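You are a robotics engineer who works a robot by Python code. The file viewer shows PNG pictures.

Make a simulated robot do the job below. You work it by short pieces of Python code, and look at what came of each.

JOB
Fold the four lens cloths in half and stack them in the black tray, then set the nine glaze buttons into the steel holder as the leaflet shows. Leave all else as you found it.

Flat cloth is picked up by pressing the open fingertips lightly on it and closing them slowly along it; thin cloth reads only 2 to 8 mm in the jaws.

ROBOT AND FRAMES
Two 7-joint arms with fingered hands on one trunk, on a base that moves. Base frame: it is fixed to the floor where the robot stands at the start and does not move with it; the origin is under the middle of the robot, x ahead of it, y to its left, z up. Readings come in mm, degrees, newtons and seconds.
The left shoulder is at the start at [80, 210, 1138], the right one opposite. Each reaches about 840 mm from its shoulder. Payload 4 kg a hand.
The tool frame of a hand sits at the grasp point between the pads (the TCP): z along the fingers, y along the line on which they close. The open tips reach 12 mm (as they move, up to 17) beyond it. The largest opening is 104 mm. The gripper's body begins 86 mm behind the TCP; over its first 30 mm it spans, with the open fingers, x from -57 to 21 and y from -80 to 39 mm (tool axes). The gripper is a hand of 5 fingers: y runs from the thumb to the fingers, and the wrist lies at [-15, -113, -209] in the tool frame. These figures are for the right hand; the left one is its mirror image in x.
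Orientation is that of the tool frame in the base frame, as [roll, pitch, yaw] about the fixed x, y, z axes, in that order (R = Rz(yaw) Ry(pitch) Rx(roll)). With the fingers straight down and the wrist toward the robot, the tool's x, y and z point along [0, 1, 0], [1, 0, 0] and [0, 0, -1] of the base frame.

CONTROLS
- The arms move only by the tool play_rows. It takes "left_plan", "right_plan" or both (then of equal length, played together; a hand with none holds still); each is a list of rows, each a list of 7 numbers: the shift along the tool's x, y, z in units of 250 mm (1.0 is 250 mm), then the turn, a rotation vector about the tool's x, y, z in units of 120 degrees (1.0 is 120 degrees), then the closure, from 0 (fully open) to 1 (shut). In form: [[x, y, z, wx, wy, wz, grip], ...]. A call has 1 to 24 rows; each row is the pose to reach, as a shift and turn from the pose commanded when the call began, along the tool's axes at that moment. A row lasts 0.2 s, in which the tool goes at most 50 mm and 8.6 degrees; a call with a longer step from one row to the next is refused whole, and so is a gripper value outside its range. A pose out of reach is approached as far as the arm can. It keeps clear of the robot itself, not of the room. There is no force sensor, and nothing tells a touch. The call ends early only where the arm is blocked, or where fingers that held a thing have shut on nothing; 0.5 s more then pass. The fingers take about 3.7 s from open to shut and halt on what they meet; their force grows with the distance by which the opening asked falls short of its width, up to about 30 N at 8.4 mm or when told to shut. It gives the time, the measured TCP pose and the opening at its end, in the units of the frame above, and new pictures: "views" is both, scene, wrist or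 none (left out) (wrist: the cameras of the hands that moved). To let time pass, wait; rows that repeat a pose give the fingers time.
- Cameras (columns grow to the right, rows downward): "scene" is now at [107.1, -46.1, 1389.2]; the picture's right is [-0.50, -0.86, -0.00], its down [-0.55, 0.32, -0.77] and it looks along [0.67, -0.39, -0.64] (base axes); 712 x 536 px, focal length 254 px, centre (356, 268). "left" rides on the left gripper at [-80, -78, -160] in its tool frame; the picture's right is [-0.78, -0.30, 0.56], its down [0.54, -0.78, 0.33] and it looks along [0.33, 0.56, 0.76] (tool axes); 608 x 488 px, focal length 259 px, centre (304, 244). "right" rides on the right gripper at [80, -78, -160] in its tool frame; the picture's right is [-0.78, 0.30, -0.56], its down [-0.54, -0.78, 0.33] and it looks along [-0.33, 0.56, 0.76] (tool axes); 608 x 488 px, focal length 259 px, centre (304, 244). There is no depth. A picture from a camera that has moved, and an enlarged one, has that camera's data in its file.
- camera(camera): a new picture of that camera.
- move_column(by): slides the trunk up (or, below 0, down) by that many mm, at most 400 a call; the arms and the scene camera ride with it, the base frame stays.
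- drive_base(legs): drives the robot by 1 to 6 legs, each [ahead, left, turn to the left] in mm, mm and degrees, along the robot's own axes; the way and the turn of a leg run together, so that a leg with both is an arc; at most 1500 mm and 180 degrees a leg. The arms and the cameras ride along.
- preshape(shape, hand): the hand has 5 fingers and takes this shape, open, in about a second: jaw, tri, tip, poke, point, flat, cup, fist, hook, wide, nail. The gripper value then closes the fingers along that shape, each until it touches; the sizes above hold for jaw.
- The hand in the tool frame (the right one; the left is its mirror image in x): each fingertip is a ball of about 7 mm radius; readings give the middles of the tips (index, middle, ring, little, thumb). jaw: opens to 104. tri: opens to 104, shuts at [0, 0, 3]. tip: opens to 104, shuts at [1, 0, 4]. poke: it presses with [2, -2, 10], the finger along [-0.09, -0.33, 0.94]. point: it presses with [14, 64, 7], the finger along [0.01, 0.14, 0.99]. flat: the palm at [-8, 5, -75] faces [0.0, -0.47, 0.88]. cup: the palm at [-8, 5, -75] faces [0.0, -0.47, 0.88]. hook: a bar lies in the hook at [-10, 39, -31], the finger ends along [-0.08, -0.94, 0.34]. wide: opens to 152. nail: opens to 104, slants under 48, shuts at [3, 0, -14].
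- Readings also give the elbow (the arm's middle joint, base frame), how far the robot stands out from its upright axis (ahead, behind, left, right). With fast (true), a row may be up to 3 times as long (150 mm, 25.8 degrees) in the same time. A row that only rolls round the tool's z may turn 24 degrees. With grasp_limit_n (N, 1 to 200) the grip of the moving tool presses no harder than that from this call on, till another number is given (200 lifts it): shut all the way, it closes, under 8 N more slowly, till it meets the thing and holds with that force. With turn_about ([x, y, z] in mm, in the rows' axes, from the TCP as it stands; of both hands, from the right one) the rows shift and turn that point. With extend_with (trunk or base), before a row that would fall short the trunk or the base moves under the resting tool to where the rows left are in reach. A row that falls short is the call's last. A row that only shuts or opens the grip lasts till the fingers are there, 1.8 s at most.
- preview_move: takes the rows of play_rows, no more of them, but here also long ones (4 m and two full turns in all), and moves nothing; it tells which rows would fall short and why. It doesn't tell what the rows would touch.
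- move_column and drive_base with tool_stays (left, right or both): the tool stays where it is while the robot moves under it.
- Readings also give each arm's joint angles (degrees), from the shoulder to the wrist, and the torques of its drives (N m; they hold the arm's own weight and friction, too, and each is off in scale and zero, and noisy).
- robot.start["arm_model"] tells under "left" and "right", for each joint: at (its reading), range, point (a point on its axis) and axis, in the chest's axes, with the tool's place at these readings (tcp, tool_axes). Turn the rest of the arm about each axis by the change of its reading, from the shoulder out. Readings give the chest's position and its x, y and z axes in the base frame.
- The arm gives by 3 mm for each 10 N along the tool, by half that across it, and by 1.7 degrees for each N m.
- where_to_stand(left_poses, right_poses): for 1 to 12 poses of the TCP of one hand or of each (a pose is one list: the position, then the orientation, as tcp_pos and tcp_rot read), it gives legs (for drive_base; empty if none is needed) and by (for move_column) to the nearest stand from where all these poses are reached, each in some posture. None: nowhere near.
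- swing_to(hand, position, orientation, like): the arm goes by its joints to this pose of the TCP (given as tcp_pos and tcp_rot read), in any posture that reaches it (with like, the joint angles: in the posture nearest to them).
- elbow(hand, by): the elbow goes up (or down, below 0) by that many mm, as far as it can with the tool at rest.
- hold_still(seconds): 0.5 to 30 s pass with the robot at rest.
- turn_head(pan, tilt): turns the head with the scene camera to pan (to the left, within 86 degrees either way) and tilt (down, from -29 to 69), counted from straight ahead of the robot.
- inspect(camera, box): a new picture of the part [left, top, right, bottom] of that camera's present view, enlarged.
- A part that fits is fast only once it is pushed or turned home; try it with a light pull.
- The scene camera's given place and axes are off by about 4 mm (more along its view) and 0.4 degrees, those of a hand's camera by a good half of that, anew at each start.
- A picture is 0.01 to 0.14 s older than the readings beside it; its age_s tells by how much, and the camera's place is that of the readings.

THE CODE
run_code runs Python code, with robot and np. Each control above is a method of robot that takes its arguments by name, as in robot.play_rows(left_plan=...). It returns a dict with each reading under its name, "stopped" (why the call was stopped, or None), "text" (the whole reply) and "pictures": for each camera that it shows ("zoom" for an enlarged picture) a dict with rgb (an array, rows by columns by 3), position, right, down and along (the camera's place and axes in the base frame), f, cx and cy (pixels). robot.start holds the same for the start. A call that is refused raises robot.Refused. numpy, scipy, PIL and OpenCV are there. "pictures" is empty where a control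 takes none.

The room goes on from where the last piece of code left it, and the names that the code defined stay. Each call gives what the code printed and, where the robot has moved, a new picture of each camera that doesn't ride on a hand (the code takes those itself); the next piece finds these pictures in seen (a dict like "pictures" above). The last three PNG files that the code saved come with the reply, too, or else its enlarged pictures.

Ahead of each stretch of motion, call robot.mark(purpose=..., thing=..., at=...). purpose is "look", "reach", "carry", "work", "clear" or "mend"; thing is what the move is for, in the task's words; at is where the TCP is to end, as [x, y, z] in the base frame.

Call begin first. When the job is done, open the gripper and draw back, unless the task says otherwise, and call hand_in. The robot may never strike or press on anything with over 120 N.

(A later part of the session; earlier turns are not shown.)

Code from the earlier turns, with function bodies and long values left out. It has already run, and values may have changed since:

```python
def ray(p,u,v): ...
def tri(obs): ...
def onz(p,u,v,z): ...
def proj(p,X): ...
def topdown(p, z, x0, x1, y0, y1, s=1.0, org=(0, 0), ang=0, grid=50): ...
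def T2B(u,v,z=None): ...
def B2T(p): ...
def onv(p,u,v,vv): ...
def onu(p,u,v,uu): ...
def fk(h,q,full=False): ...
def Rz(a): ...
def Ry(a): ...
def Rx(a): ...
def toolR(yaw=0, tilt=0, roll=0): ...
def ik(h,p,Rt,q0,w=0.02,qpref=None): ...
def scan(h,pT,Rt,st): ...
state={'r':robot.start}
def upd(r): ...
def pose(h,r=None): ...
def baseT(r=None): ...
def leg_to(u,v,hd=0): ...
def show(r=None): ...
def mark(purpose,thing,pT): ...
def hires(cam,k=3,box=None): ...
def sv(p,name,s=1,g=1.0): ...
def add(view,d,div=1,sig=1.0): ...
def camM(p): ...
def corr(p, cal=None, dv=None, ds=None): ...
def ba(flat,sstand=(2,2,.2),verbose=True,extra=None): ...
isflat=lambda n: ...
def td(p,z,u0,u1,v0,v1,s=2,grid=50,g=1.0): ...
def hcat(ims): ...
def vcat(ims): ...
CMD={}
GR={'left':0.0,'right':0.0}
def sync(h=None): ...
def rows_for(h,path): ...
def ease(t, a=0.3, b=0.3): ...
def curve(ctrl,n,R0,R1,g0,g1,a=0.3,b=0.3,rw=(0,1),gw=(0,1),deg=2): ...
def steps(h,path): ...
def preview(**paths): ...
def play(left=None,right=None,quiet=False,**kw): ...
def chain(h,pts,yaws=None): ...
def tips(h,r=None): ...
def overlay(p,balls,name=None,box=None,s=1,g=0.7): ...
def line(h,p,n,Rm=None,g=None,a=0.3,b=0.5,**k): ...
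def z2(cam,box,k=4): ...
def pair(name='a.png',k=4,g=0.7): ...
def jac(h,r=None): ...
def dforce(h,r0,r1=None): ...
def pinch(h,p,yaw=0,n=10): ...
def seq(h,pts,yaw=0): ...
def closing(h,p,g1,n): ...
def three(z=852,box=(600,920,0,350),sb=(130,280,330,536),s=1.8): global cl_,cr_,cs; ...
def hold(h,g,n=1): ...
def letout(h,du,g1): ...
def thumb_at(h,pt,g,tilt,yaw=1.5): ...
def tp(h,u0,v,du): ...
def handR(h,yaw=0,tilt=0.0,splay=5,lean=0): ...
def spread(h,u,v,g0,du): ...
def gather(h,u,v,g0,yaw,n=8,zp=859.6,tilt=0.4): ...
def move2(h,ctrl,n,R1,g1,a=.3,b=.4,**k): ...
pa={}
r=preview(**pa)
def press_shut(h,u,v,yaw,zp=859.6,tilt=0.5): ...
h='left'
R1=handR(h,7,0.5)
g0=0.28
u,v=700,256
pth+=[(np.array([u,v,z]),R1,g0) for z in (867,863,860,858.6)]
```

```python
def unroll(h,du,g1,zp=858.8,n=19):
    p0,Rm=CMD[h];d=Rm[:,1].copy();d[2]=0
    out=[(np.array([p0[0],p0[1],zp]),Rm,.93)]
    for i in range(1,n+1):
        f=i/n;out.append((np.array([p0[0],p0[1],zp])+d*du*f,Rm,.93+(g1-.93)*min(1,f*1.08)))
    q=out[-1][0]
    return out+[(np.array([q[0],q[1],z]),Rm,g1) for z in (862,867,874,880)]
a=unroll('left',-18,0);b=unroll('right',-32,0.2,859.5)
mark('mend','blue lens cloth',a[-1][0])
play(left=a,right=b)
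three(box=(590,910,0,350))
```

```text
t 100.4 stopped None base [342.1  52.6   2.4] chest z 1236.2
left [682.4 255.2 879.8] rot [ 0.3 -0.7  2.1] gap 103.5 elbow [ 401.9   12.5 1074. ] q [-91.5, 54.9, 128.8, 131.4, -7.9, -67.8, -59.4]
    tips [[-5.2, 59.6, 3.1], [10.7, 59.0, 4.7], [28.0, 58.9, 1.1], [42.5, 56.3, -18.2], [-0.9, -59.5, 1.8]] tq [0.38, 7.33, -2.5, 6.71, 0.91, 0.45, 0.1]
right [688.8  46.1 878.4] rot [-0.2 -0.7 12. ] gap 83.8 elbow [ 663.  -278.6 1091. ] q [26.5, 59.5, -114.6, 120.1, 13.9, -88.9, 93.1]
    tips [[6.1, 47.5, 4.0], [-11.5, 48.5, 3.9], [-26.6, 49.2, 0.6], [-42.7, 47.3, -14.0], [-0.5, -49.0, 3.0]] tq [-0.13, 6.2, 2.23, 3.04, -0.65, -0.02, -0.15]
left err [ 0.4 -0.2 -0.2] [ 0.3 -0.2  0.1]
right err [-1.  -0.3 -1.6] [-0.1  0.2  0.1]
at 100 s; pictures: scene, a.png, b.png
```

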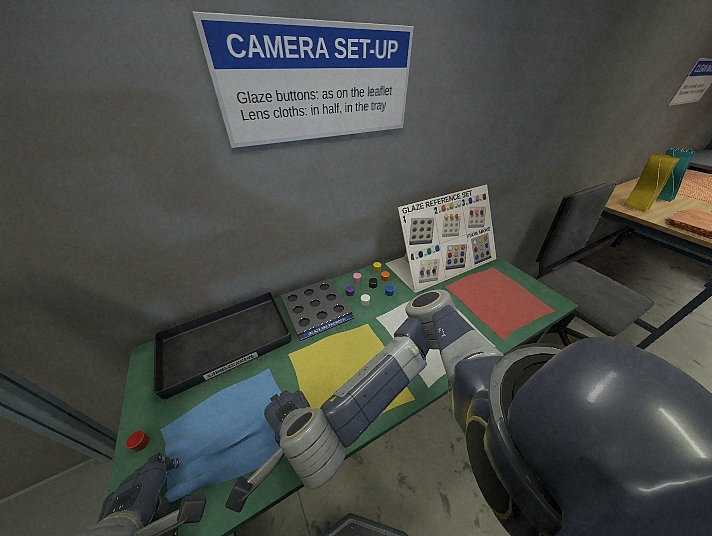

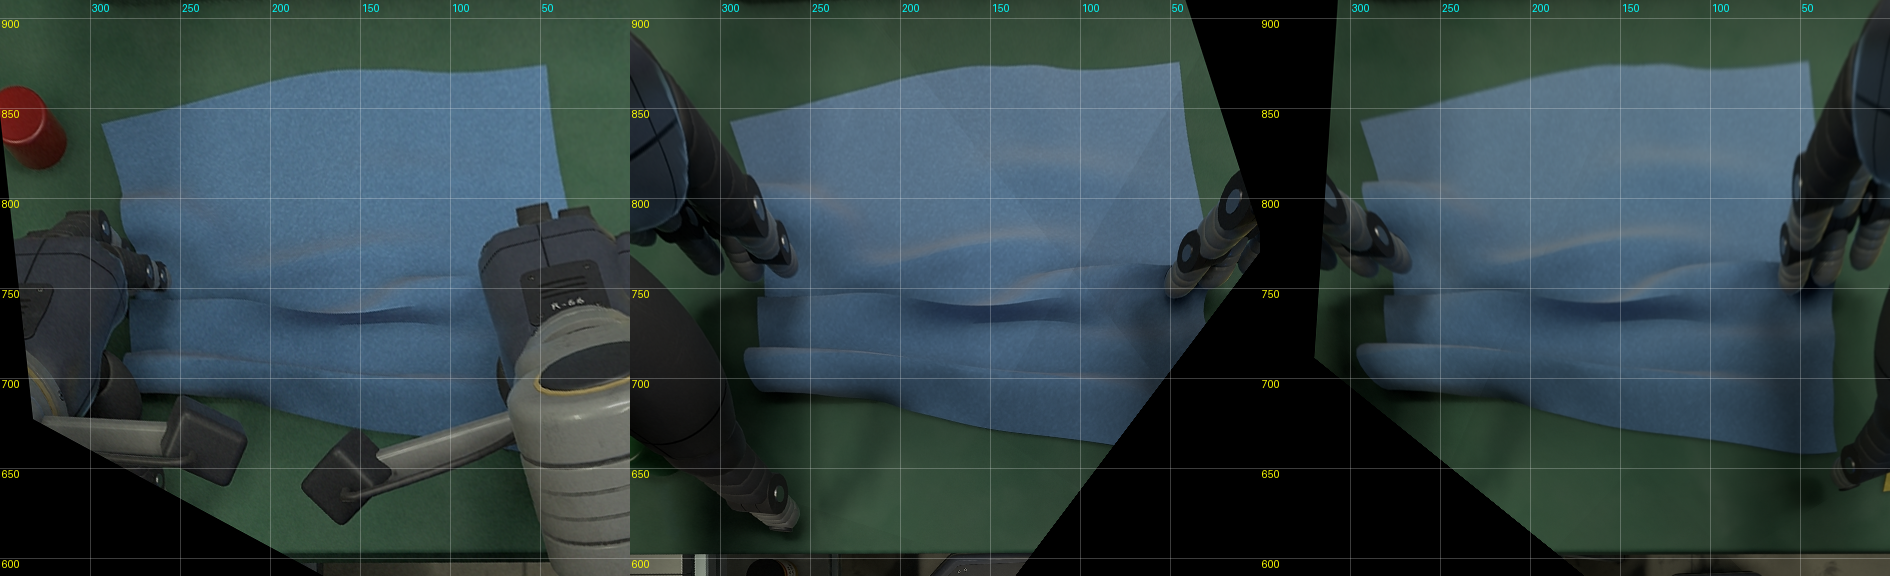

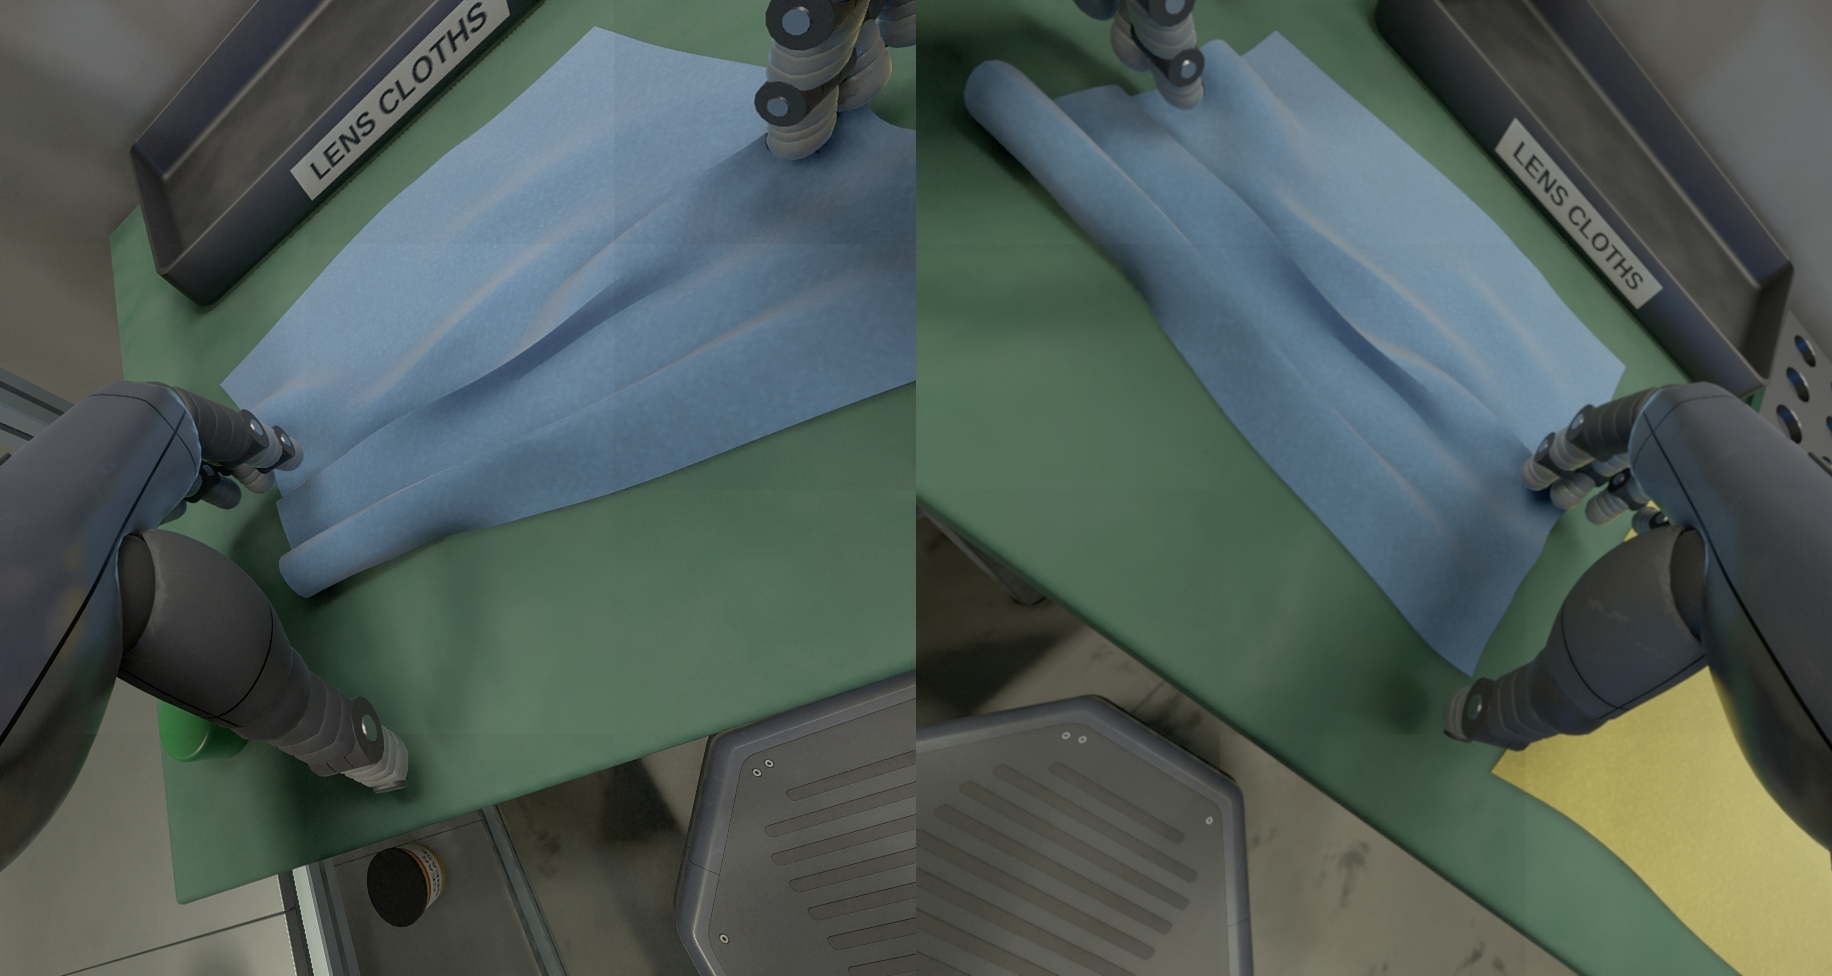

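```python
sync()
def to_press(h,u,v,g0,yaw,n,zh=900,zp=858.8,tilt=0.7):
    R1=handR(h,yaw,tilt);p0=CMD[h][0]
    pth=curve([p0,[p0[0],p0[1],max(zh,p0[2])],[u,v,zh+5],[u,v,872]],n,CMD[h][1],R1,GR[h],g0,.2,.35,gw=(0,.8),rw=(0,.8))
    return pth+[(np.array([u,v,z]),R1,g0) for z in (867,863,860,zp)]
def slow_shut(h,n): return [(CMD[h][0],CMD[h][1],g) for g in np.linspace(GR[h],1,n+1)[1:]]
a=to_press('left',746,259,.62,5,15);b=to_press('right',766,54,.62,5,15)
r=preview(left=a,right=b)
if 'every row is in reach' in r['text']:
    mark('reach','blue lens cloth',a[-1][0])
    play(left=a,right=b)
    for h in ['left','right']: print(h,tips(h)[[0,1,4]].ravel())
    mark('work','blue lens cloth',a[-1][0])
    play(left=slow_shut('left',7),right=slow_shut('right',7))
    for h in ['left','right']: print(h,tips(h)[[0,1,4]].ravel())
    three(box=(590,910,0,350))
```

```text
{'left': array([7.7, 0.2]), 'right': array([8.7, 0.2])} every row is in reach
left fingertips at the last pose, as now bent (base frame): [[841.0, -63.0, 857.0], [848.0, -47.0, 856.0], [854.0, -32.0, 859.0], [856.0, -16.0, 877.0], [733.0, -14.0, 856.0]]
right fingertips at the last pose, as now bent (base frame): [[781.0, -237.0, 855.0], [778.0, -254.0, 856.0], [775.0, -270.0, 860.0], [770.0, -284.0, 874.0], [684.0, -223.0, 855.0]]
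t 104.7 stopped None base [342.1  52.5   2.4] chest z 1237.2
left [745.3 258.5 862.5] rot [ 0.2 -0.5 -0. ] gap 40.2 elbow [ 449.4   33.6 1048. ] q [-79.3, 49.4, 115.4, 118.6, -13.0, -68.4, -56.1]
    tips [[-6.0, 26.8, 3.6], [10.8, 27.0, 3.6], [27.5, 27.6, 0.6], [42.6, 29.2, -11.8], [0.1, -26.8, 2.6]] tq [0.61, 7.56, -1.87, 3.68, 0.0, 0.22, 0.05]
right [766.3  54.2 862.8] rot [ 0.2 -0.7  9.9] gap 39.8 elbow [ 664.3 -279.2 1096. ] q [26.2, 60.7, -107.8, 106.2, 18.9, -77.8, 85.5]
    tips [[6.0, 26.9, 3.7], [-11.0, 27.4, 4.1], [-27.5, 28.0, -0.4], [-41.6, 29.5, -12.1], [-0.2, -26.6, 3.0]] tq [0.59, 5.76, 0.78, 1.42, 0.09, -0.01, -0.21]
left err [-0.7 -0.5  3.7] [0.2 0.2 0. ]
right err [0.3 0.2 4. ] [ 0.1  0.  -0.1]
left [772.2 252.5 859.1 772.4 269.3 859.2 718.6 258.6 859.7]
right [791.8  64.7 859.4 795.2  48.1 859.  740.1  49.4 859.5]
t 108.8 stopped None base [342.2  52.7   2.4] chest z 1237.1
left [746.7 259.2 861.9] rot [-0.3 -0.9  0.2] gap 3.8 elbow [ 449.1   34.5 1048. ] q [-79.2, 49.2, 115.8, 118.6, -12.0, -68.4, -56.2]
    tips [[-11.5, 10.6, 3.8], [9.5, 7.4, 2.7], [28.4, 5.5, 0.5], [43.4, 7.1, -12.1], [-2.6, 2.0, -0.6]] tq [0.12, 7.37, -1.35, 3.64, -0.33, 0.25, -0.02]
right [769.2  54.8 863.3] rot [ 0.2 -1.4  9.9] gap 0.0 elbow [ 664.3 -279.2 1096. ] q [26.3, 60.7, -107.9, 106.2, 17.9, -77.7, 85.8]
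    tips [[7.0, 5.9, 5.0], [-11.6, 4.5, 5.0], [-28.5, -0.2, 1.2], [-43.0, 1.3, -11.8], [-0.9, -3.0, 3.4]] tq [-0.66, 4.95, -0.64, 2.42, 1.38, -0.36, -0.28]
left err [0.7 0.2 3.1] [-0.3 -0.2  0.2]
right err [3.2 0.8 4.5] [ 0.2 -0.7 -0.1]
left [757.4 247.7 858.3 754.1 268.7 859.3 748.7 256.6 862.5]
right [774.   62.8 858.5 775.8  44.2 858.4 766.5  53.4 859.8]
at 111 s; pictures: scene, a.png, b.png
```

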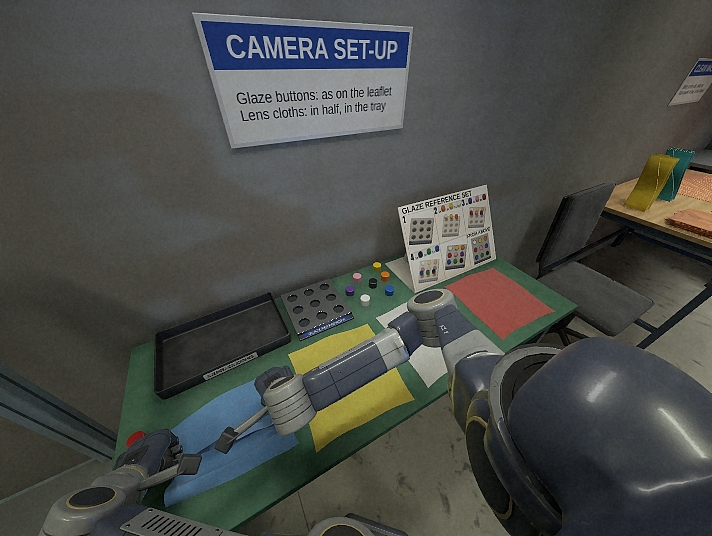

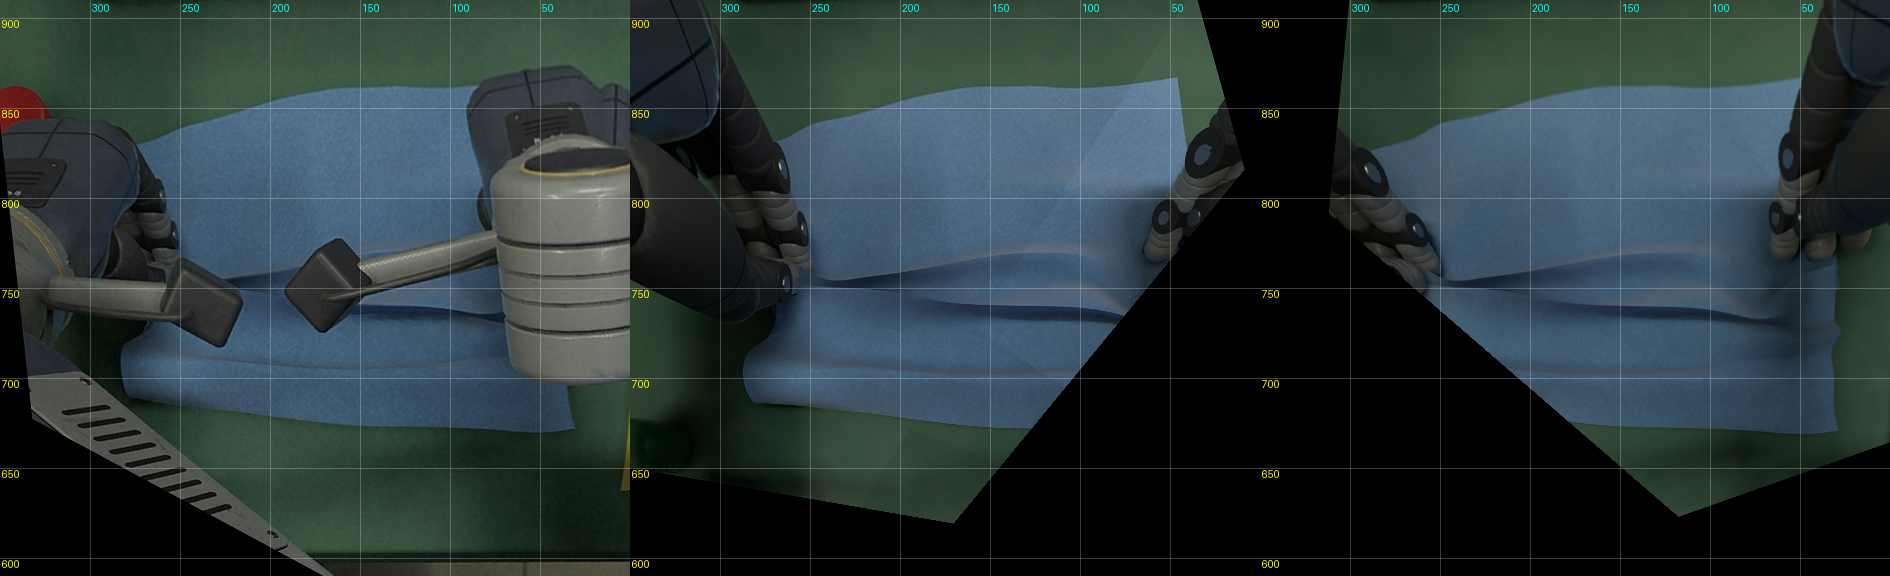

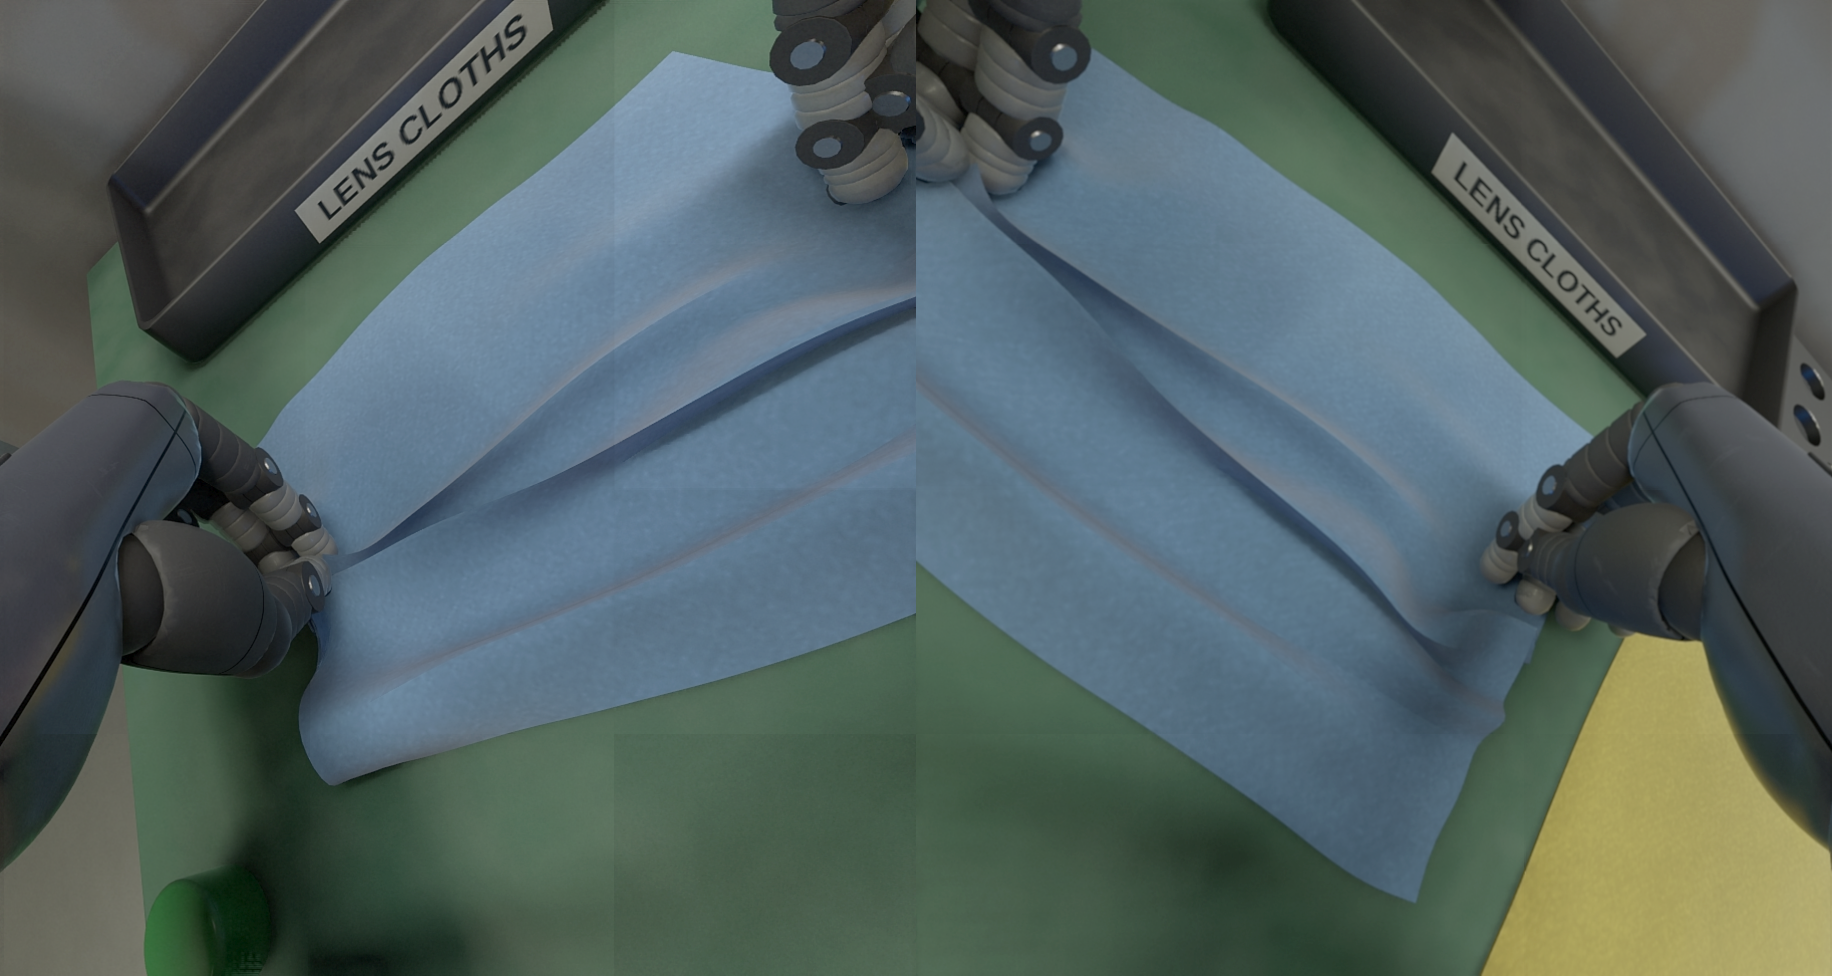

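```python
h='right';p0,R0=CMD[h]
def th(pt,g,tilt,yaw=5):
    Rm=handR(h,yaw,tilt);y=-(7+52*(1-g));return (np.array(pt,float)-Rm@[0,y,3.0],Rm,g)
e=th((700,52,864),.4,5)
pth=[(p0+[0,0,8],R0,1.0)]+curve([p0+[0,0,8],p0+[0,0,40],e[0]+[0,0,30],e[0]],12,R0,e[1],1,.4,.2,.4,gw=(0,.85),rw=(0,.8))
pth+=[th((700,52,z),.4,5) for z in (860,857.3)]+[th((700-33*f,52,857.3),.4,5) for f in (.1,.3,.55,.8,1)]+[th((667,52,862),.4,5),th((670,52,870),.4,4),th((680,52,878),.4,2)]
mark('mend','blue lens cloth',pth[-1][0])
play(right=pth)
three(box=(590,910,0,350))
```

```text
t 116.4 stopped None base [342.1  52.6   2.4] chest z 1237.1
left [746.6 256.4 862.4] rot [-0.5 -0.9 -0.1] gap 2.7 elbow [ 449.1   34.5 1048. ] q [-79.3, 49.3, 115.8, 118.7, -11.9, -68.6, -56.2]
    tips [[-4.1, 11.5, 4.2], [12.7, 6.5, 1.7], [27.0, 4.8, 0.1], [42.8, 5.8, -12.1], [1.2, 2.3, -1.6]] tq [0.84, 5.85, -1.01, 4.61, -0.59, 0.69, -0.1]
right [717.9  57.9 882.1] rot [ 0.1 -2.1  9.8] gap 62.2 elbow [ 664.7 -269.3 1087. ] q [24.2, 58.7, -109.6, 115.2, 14.5, -88.2, 91.0]
    tips [[6.6, 38.5, 3.7], [-11.4, 37.9, 2.9], [-27.4, 38.4, 0.1], [-43.0, 40.4, -11.9], [-0.1, -38.6, 2.5]] tq [0.56, 6.97, 2.63, 3.78, -0.83, -0.02, -0.04]
right err [ 0.4 -0.7 -0.2] [-0.1 -0.1 -0.2]
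at 116 s; pictures: scene, a.png, b.png
```

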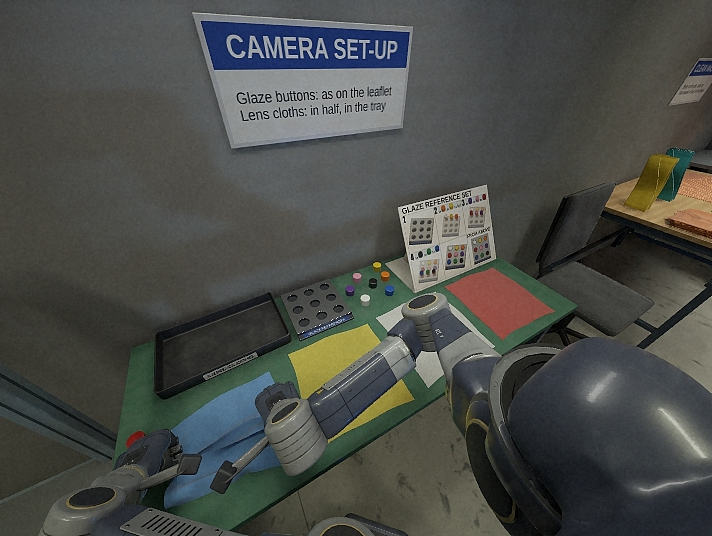

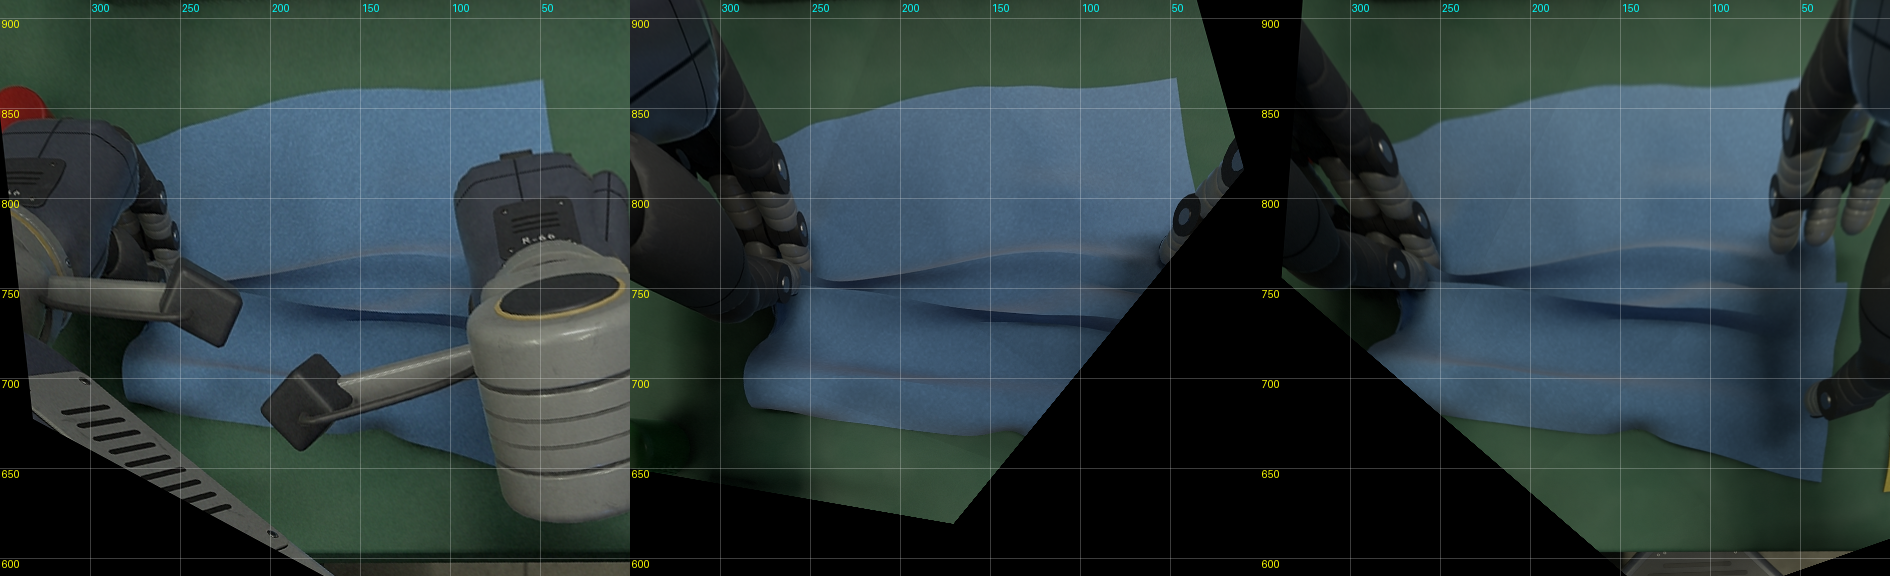

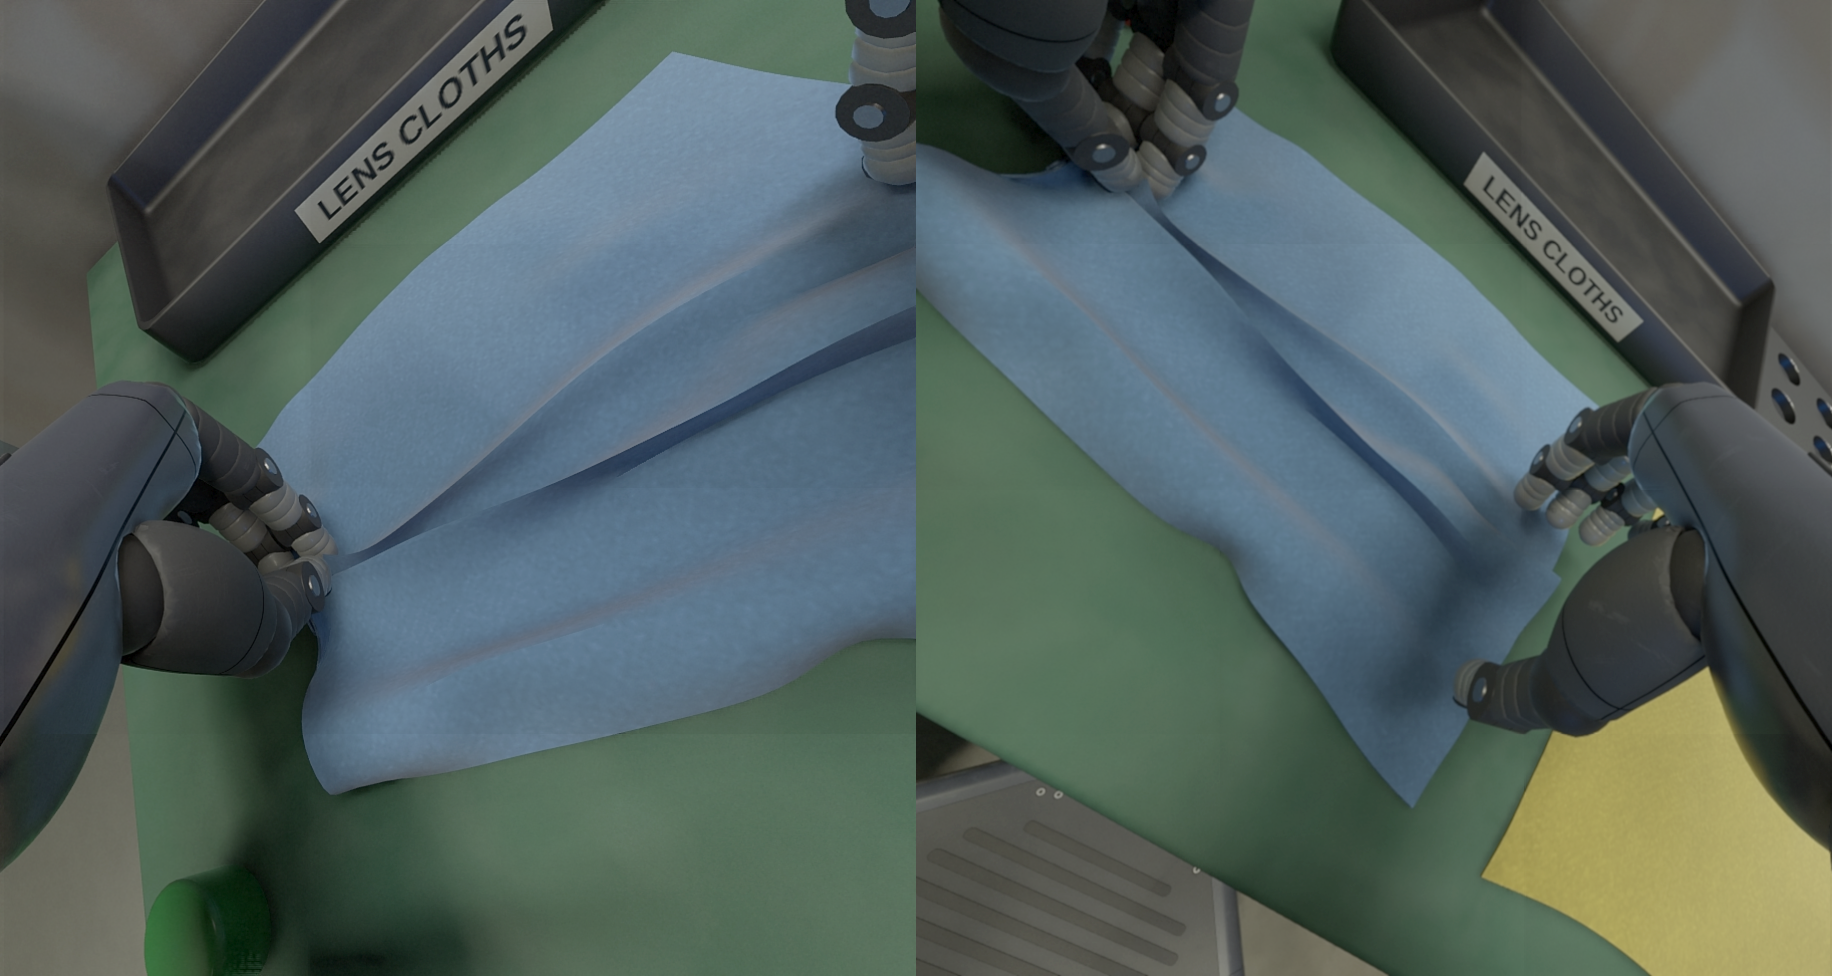

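```python
sync('right')
b=to_press('right',757,53,.4,3,7,zh=884)
mark('work','blue lens cloth',b[-1][0])
play(right=b,quiet=True);print(tips('right')[[0,1,4]].ravel())
play(right=slow_shut('right',12))
for h in ['left','right']: print(h,tips(h)[[0,1,4]].ravel())
three(box=(590,910,0,350))
```

```text
[794.2  65.4 859.1 797.3  47.9 859.8 718.8  48.  859.7]
t 123.5 stopped None base [342.1  52.5   2.4] chest z 1237.0
left [746.6 256.4 862.4] rot [-0.5 -1.  -0.1] gap 2.5 elbow [ 449.1   34.5 1048. ] q [-79.3, 49.3, 115.7, 118.6, -11.9, -68.6, -56.2]
    tips [[-4.1, 11.5, 4.2], [12.7, 6.5, 1.7], [27.0, 4.8, 0.1], [42.8, 5.8, -12.1], [1.2, 2.3, -1.6]] tq [0.94, 5.57, -0.94, 4.38, -0.7, 0.66, -0.09]
right [757.7  54.1 861.9] rot [ 0.3 -1.   8. ] gap 11.2 elbow [ 661.9 -275.8 1088. ] q [25.8, 59.0, -107.9, 107.3, 16.8, -80.8, 87.6]
    tips [[5.9, 13.5, 2.3], [-11.0, 14.8, 2.7], [-27.7, 10.7, -0.4], [-42.5, 13.0, -11.6], [1.2, 1.0, -2.0]] tq [-0.56, 5.75, 0.84, 2.8, 0.36, -0.33, -0.26]
right err [0.7 1.1 3.1] [ 0.2 -0.3 -0. ]
left [758.2 252.3 858.4 753.1 269.1 860.7 748.9 257.6 864. ]
right [770.3  61.8 859.9 773.9  45.3 859.4 758.5  55.4 863.9]
at 124 s; pictures: scene, a.png, b.png
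```

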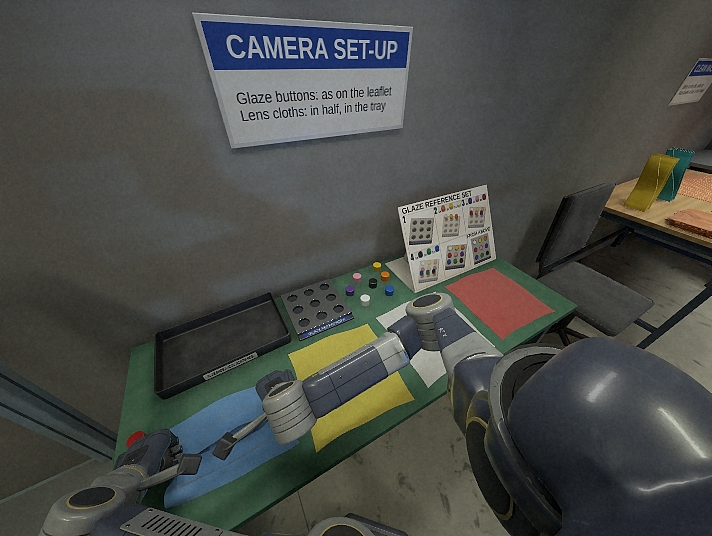

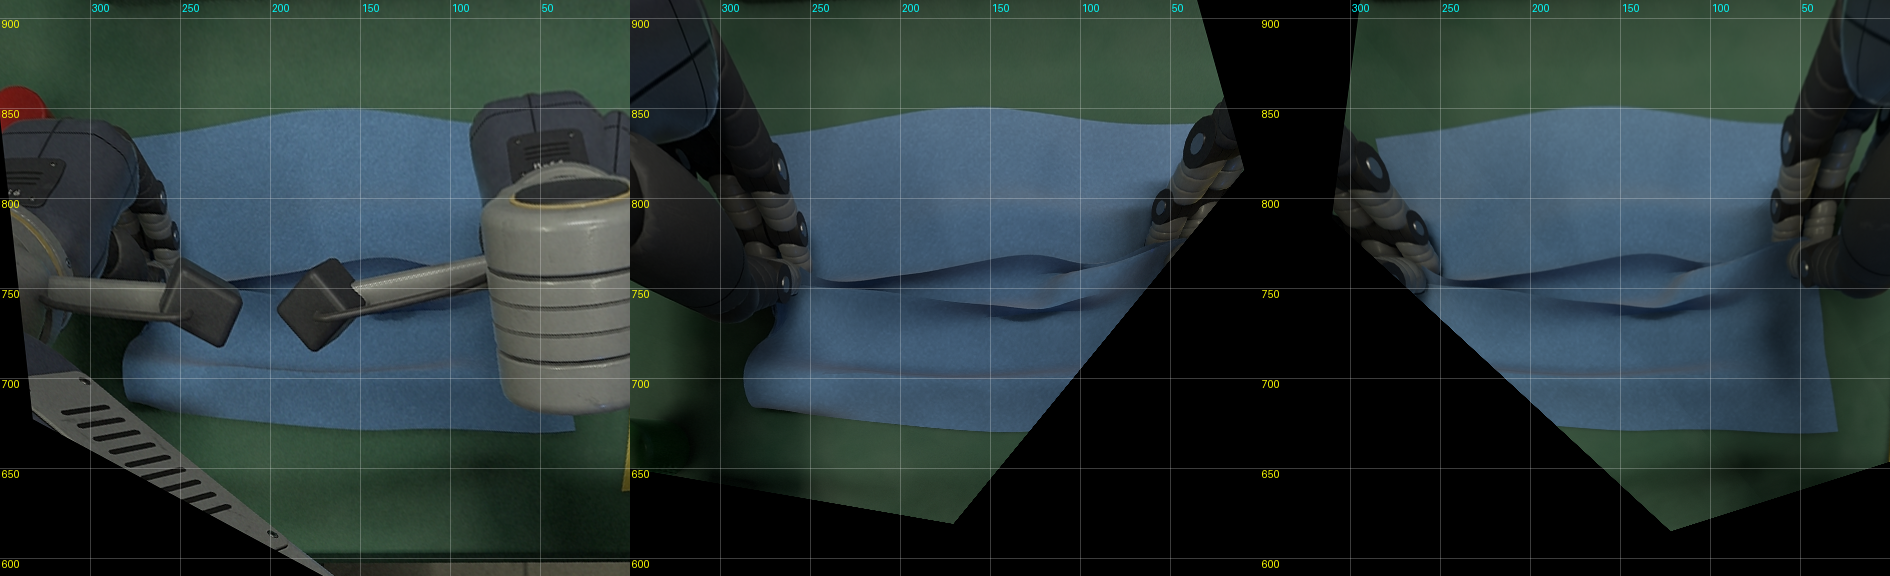

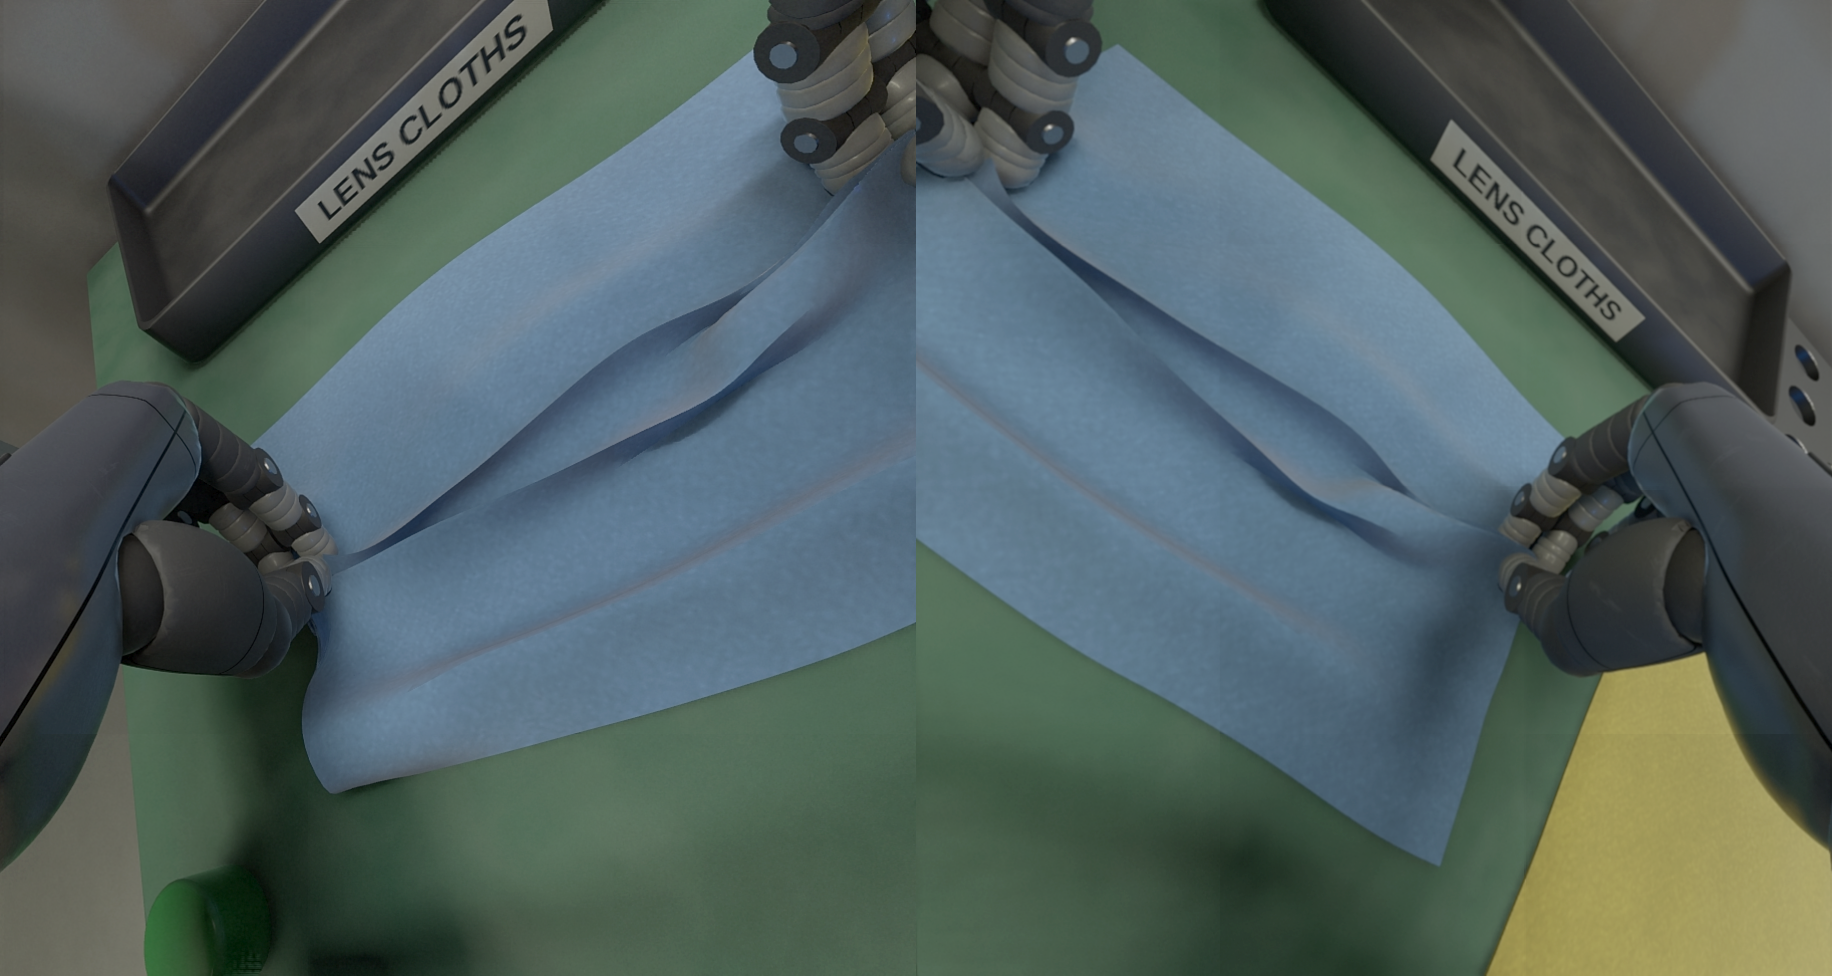

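```python
def twoR(yaw,tilt): return {h:handR(h,yaw,tilt) for h in ['left','right']}
def twoP(c,yaw,sep):
    d=Rz(yaw)@[0,sep/2,0];return {'left':np.array(c,float)+d,'right':np.array(c,float)-d}
def both(ctrl,n,yaw,tilt,sep,g=None,**k):
    out={}
    for h in ['left','right']:
        pts=[CMD[h][0]]
        for i,c in enumerate(ctrl):
            if i==len(ctrl)-1: pts.append(twoP(c,yaw,sep)[h])
            else:
                c0=(CMD['left'][0]+CMD['right'][0])/2;f=(i+1)/len(ctrl)
                pts.append(np.array(c,float)+(1-f)*(CMD[h][0]-c0)+f*(twoP([0,0,0],yaw,sep)[h]))
        out[h]=curve(pts,n,CMD[h][1],twoR(yaw,tilt)[h],GR[h],GR[h] if g is None else g,**k)
    return out
def mid(): return (CMD['left'][0]+CMD['right'][0])/2
print(mid(),np.linalg.norm(CMD['left'][0]-CMD['right'][0]))
pa=both([(752,156,960),(815,145,1010)],14,2.4,0.7,207,a=.5,b=.4)
r=preview(**pa)
if 'every row is in reach' in r['text']:
    mark('carry','blue lens cloth',pa['left'][-1][0])
    play(**pa)
    cs=hires('scene',4,(130,280,330,500));cl_=hires('left',2);cr_=hires('right',2)
    sv(cs,'a.png',g=.8);hcat([overlay(cl_,[],box=(300,0,1216,976)),overlay(cr_,[],box=(0,0,916,976))]).save('b.png')
```

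```text
[751.5 156.  858.8] 206.29348026537338
{'left': array([17.1,  0.2]), 'right': array([17. ,  0.1])} every row is in reach
left fingertips at the last pose, as now bent (base frame): [[854.0, -78.0, 1006.0], [855.0, -61.0, 1008.0], [860.0, -45.0, 1010.0], [868.0, -32.0, 1022.0], [847.0, -69.0, 1011.0]]
right fingertips at the last pose, as now bent (base frame): [[792.0, -261.0, 1007.0], [789.0, -278.0, 1007.0], [781.0, -293.0, 1010.0], [780.0, -307.0, 1022.0], [779.0, -263.0, 1012.0]]
t 126.8 stopped None base [342.1  52.6   2.4] chest z 1237.2
left [ 810.6  248.5 1010.4] rot [-0.3 -0.6 -2.4] gap 2.5 elbow [ 549.3   31.3 1104. ] q [-58.0, 64.5, 78.0, 117.2, -40.1, -89.1, -51.6]
    tips [[-4.1, 11.5, 4.2], [12.7, 6.5, 1.7], [27.0, 4.8, 0.1], [42.8, 5.8, -12.1], [1.2, 2.3, -1.6]] tq [0.29, 11.28, -3.5, 3.42, 0.88, 0.77, 0.05]
right [ 819.6   42.5 1010.2] rot [ 0.1 -0.6  7.6] gap 5.5 elbow [ 692.3 -282.  1161. ] q [24.3, 75.6, -83.4, 107.9, 41.7, -90.0, 72.8]
    tips [[8.5, 13.8, 4.2], [-11.0, 12.9, 3.7], [-27.8, 7.7, 0.0], [-42.5, 9.5, -12.3], [-0.3, 2.6, -1.9]] tq [-0.05, 9.32, 3.46, 1.12, -0.78, 0.01, -0.09]
left err [-0.1  0.1  0.4] [-0.3  0.1  0.2]
right err [0.2 0.9 0.2] [0.1 0.1 0.2]
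at 129 s; pictures: scene, a.png, b.png
```

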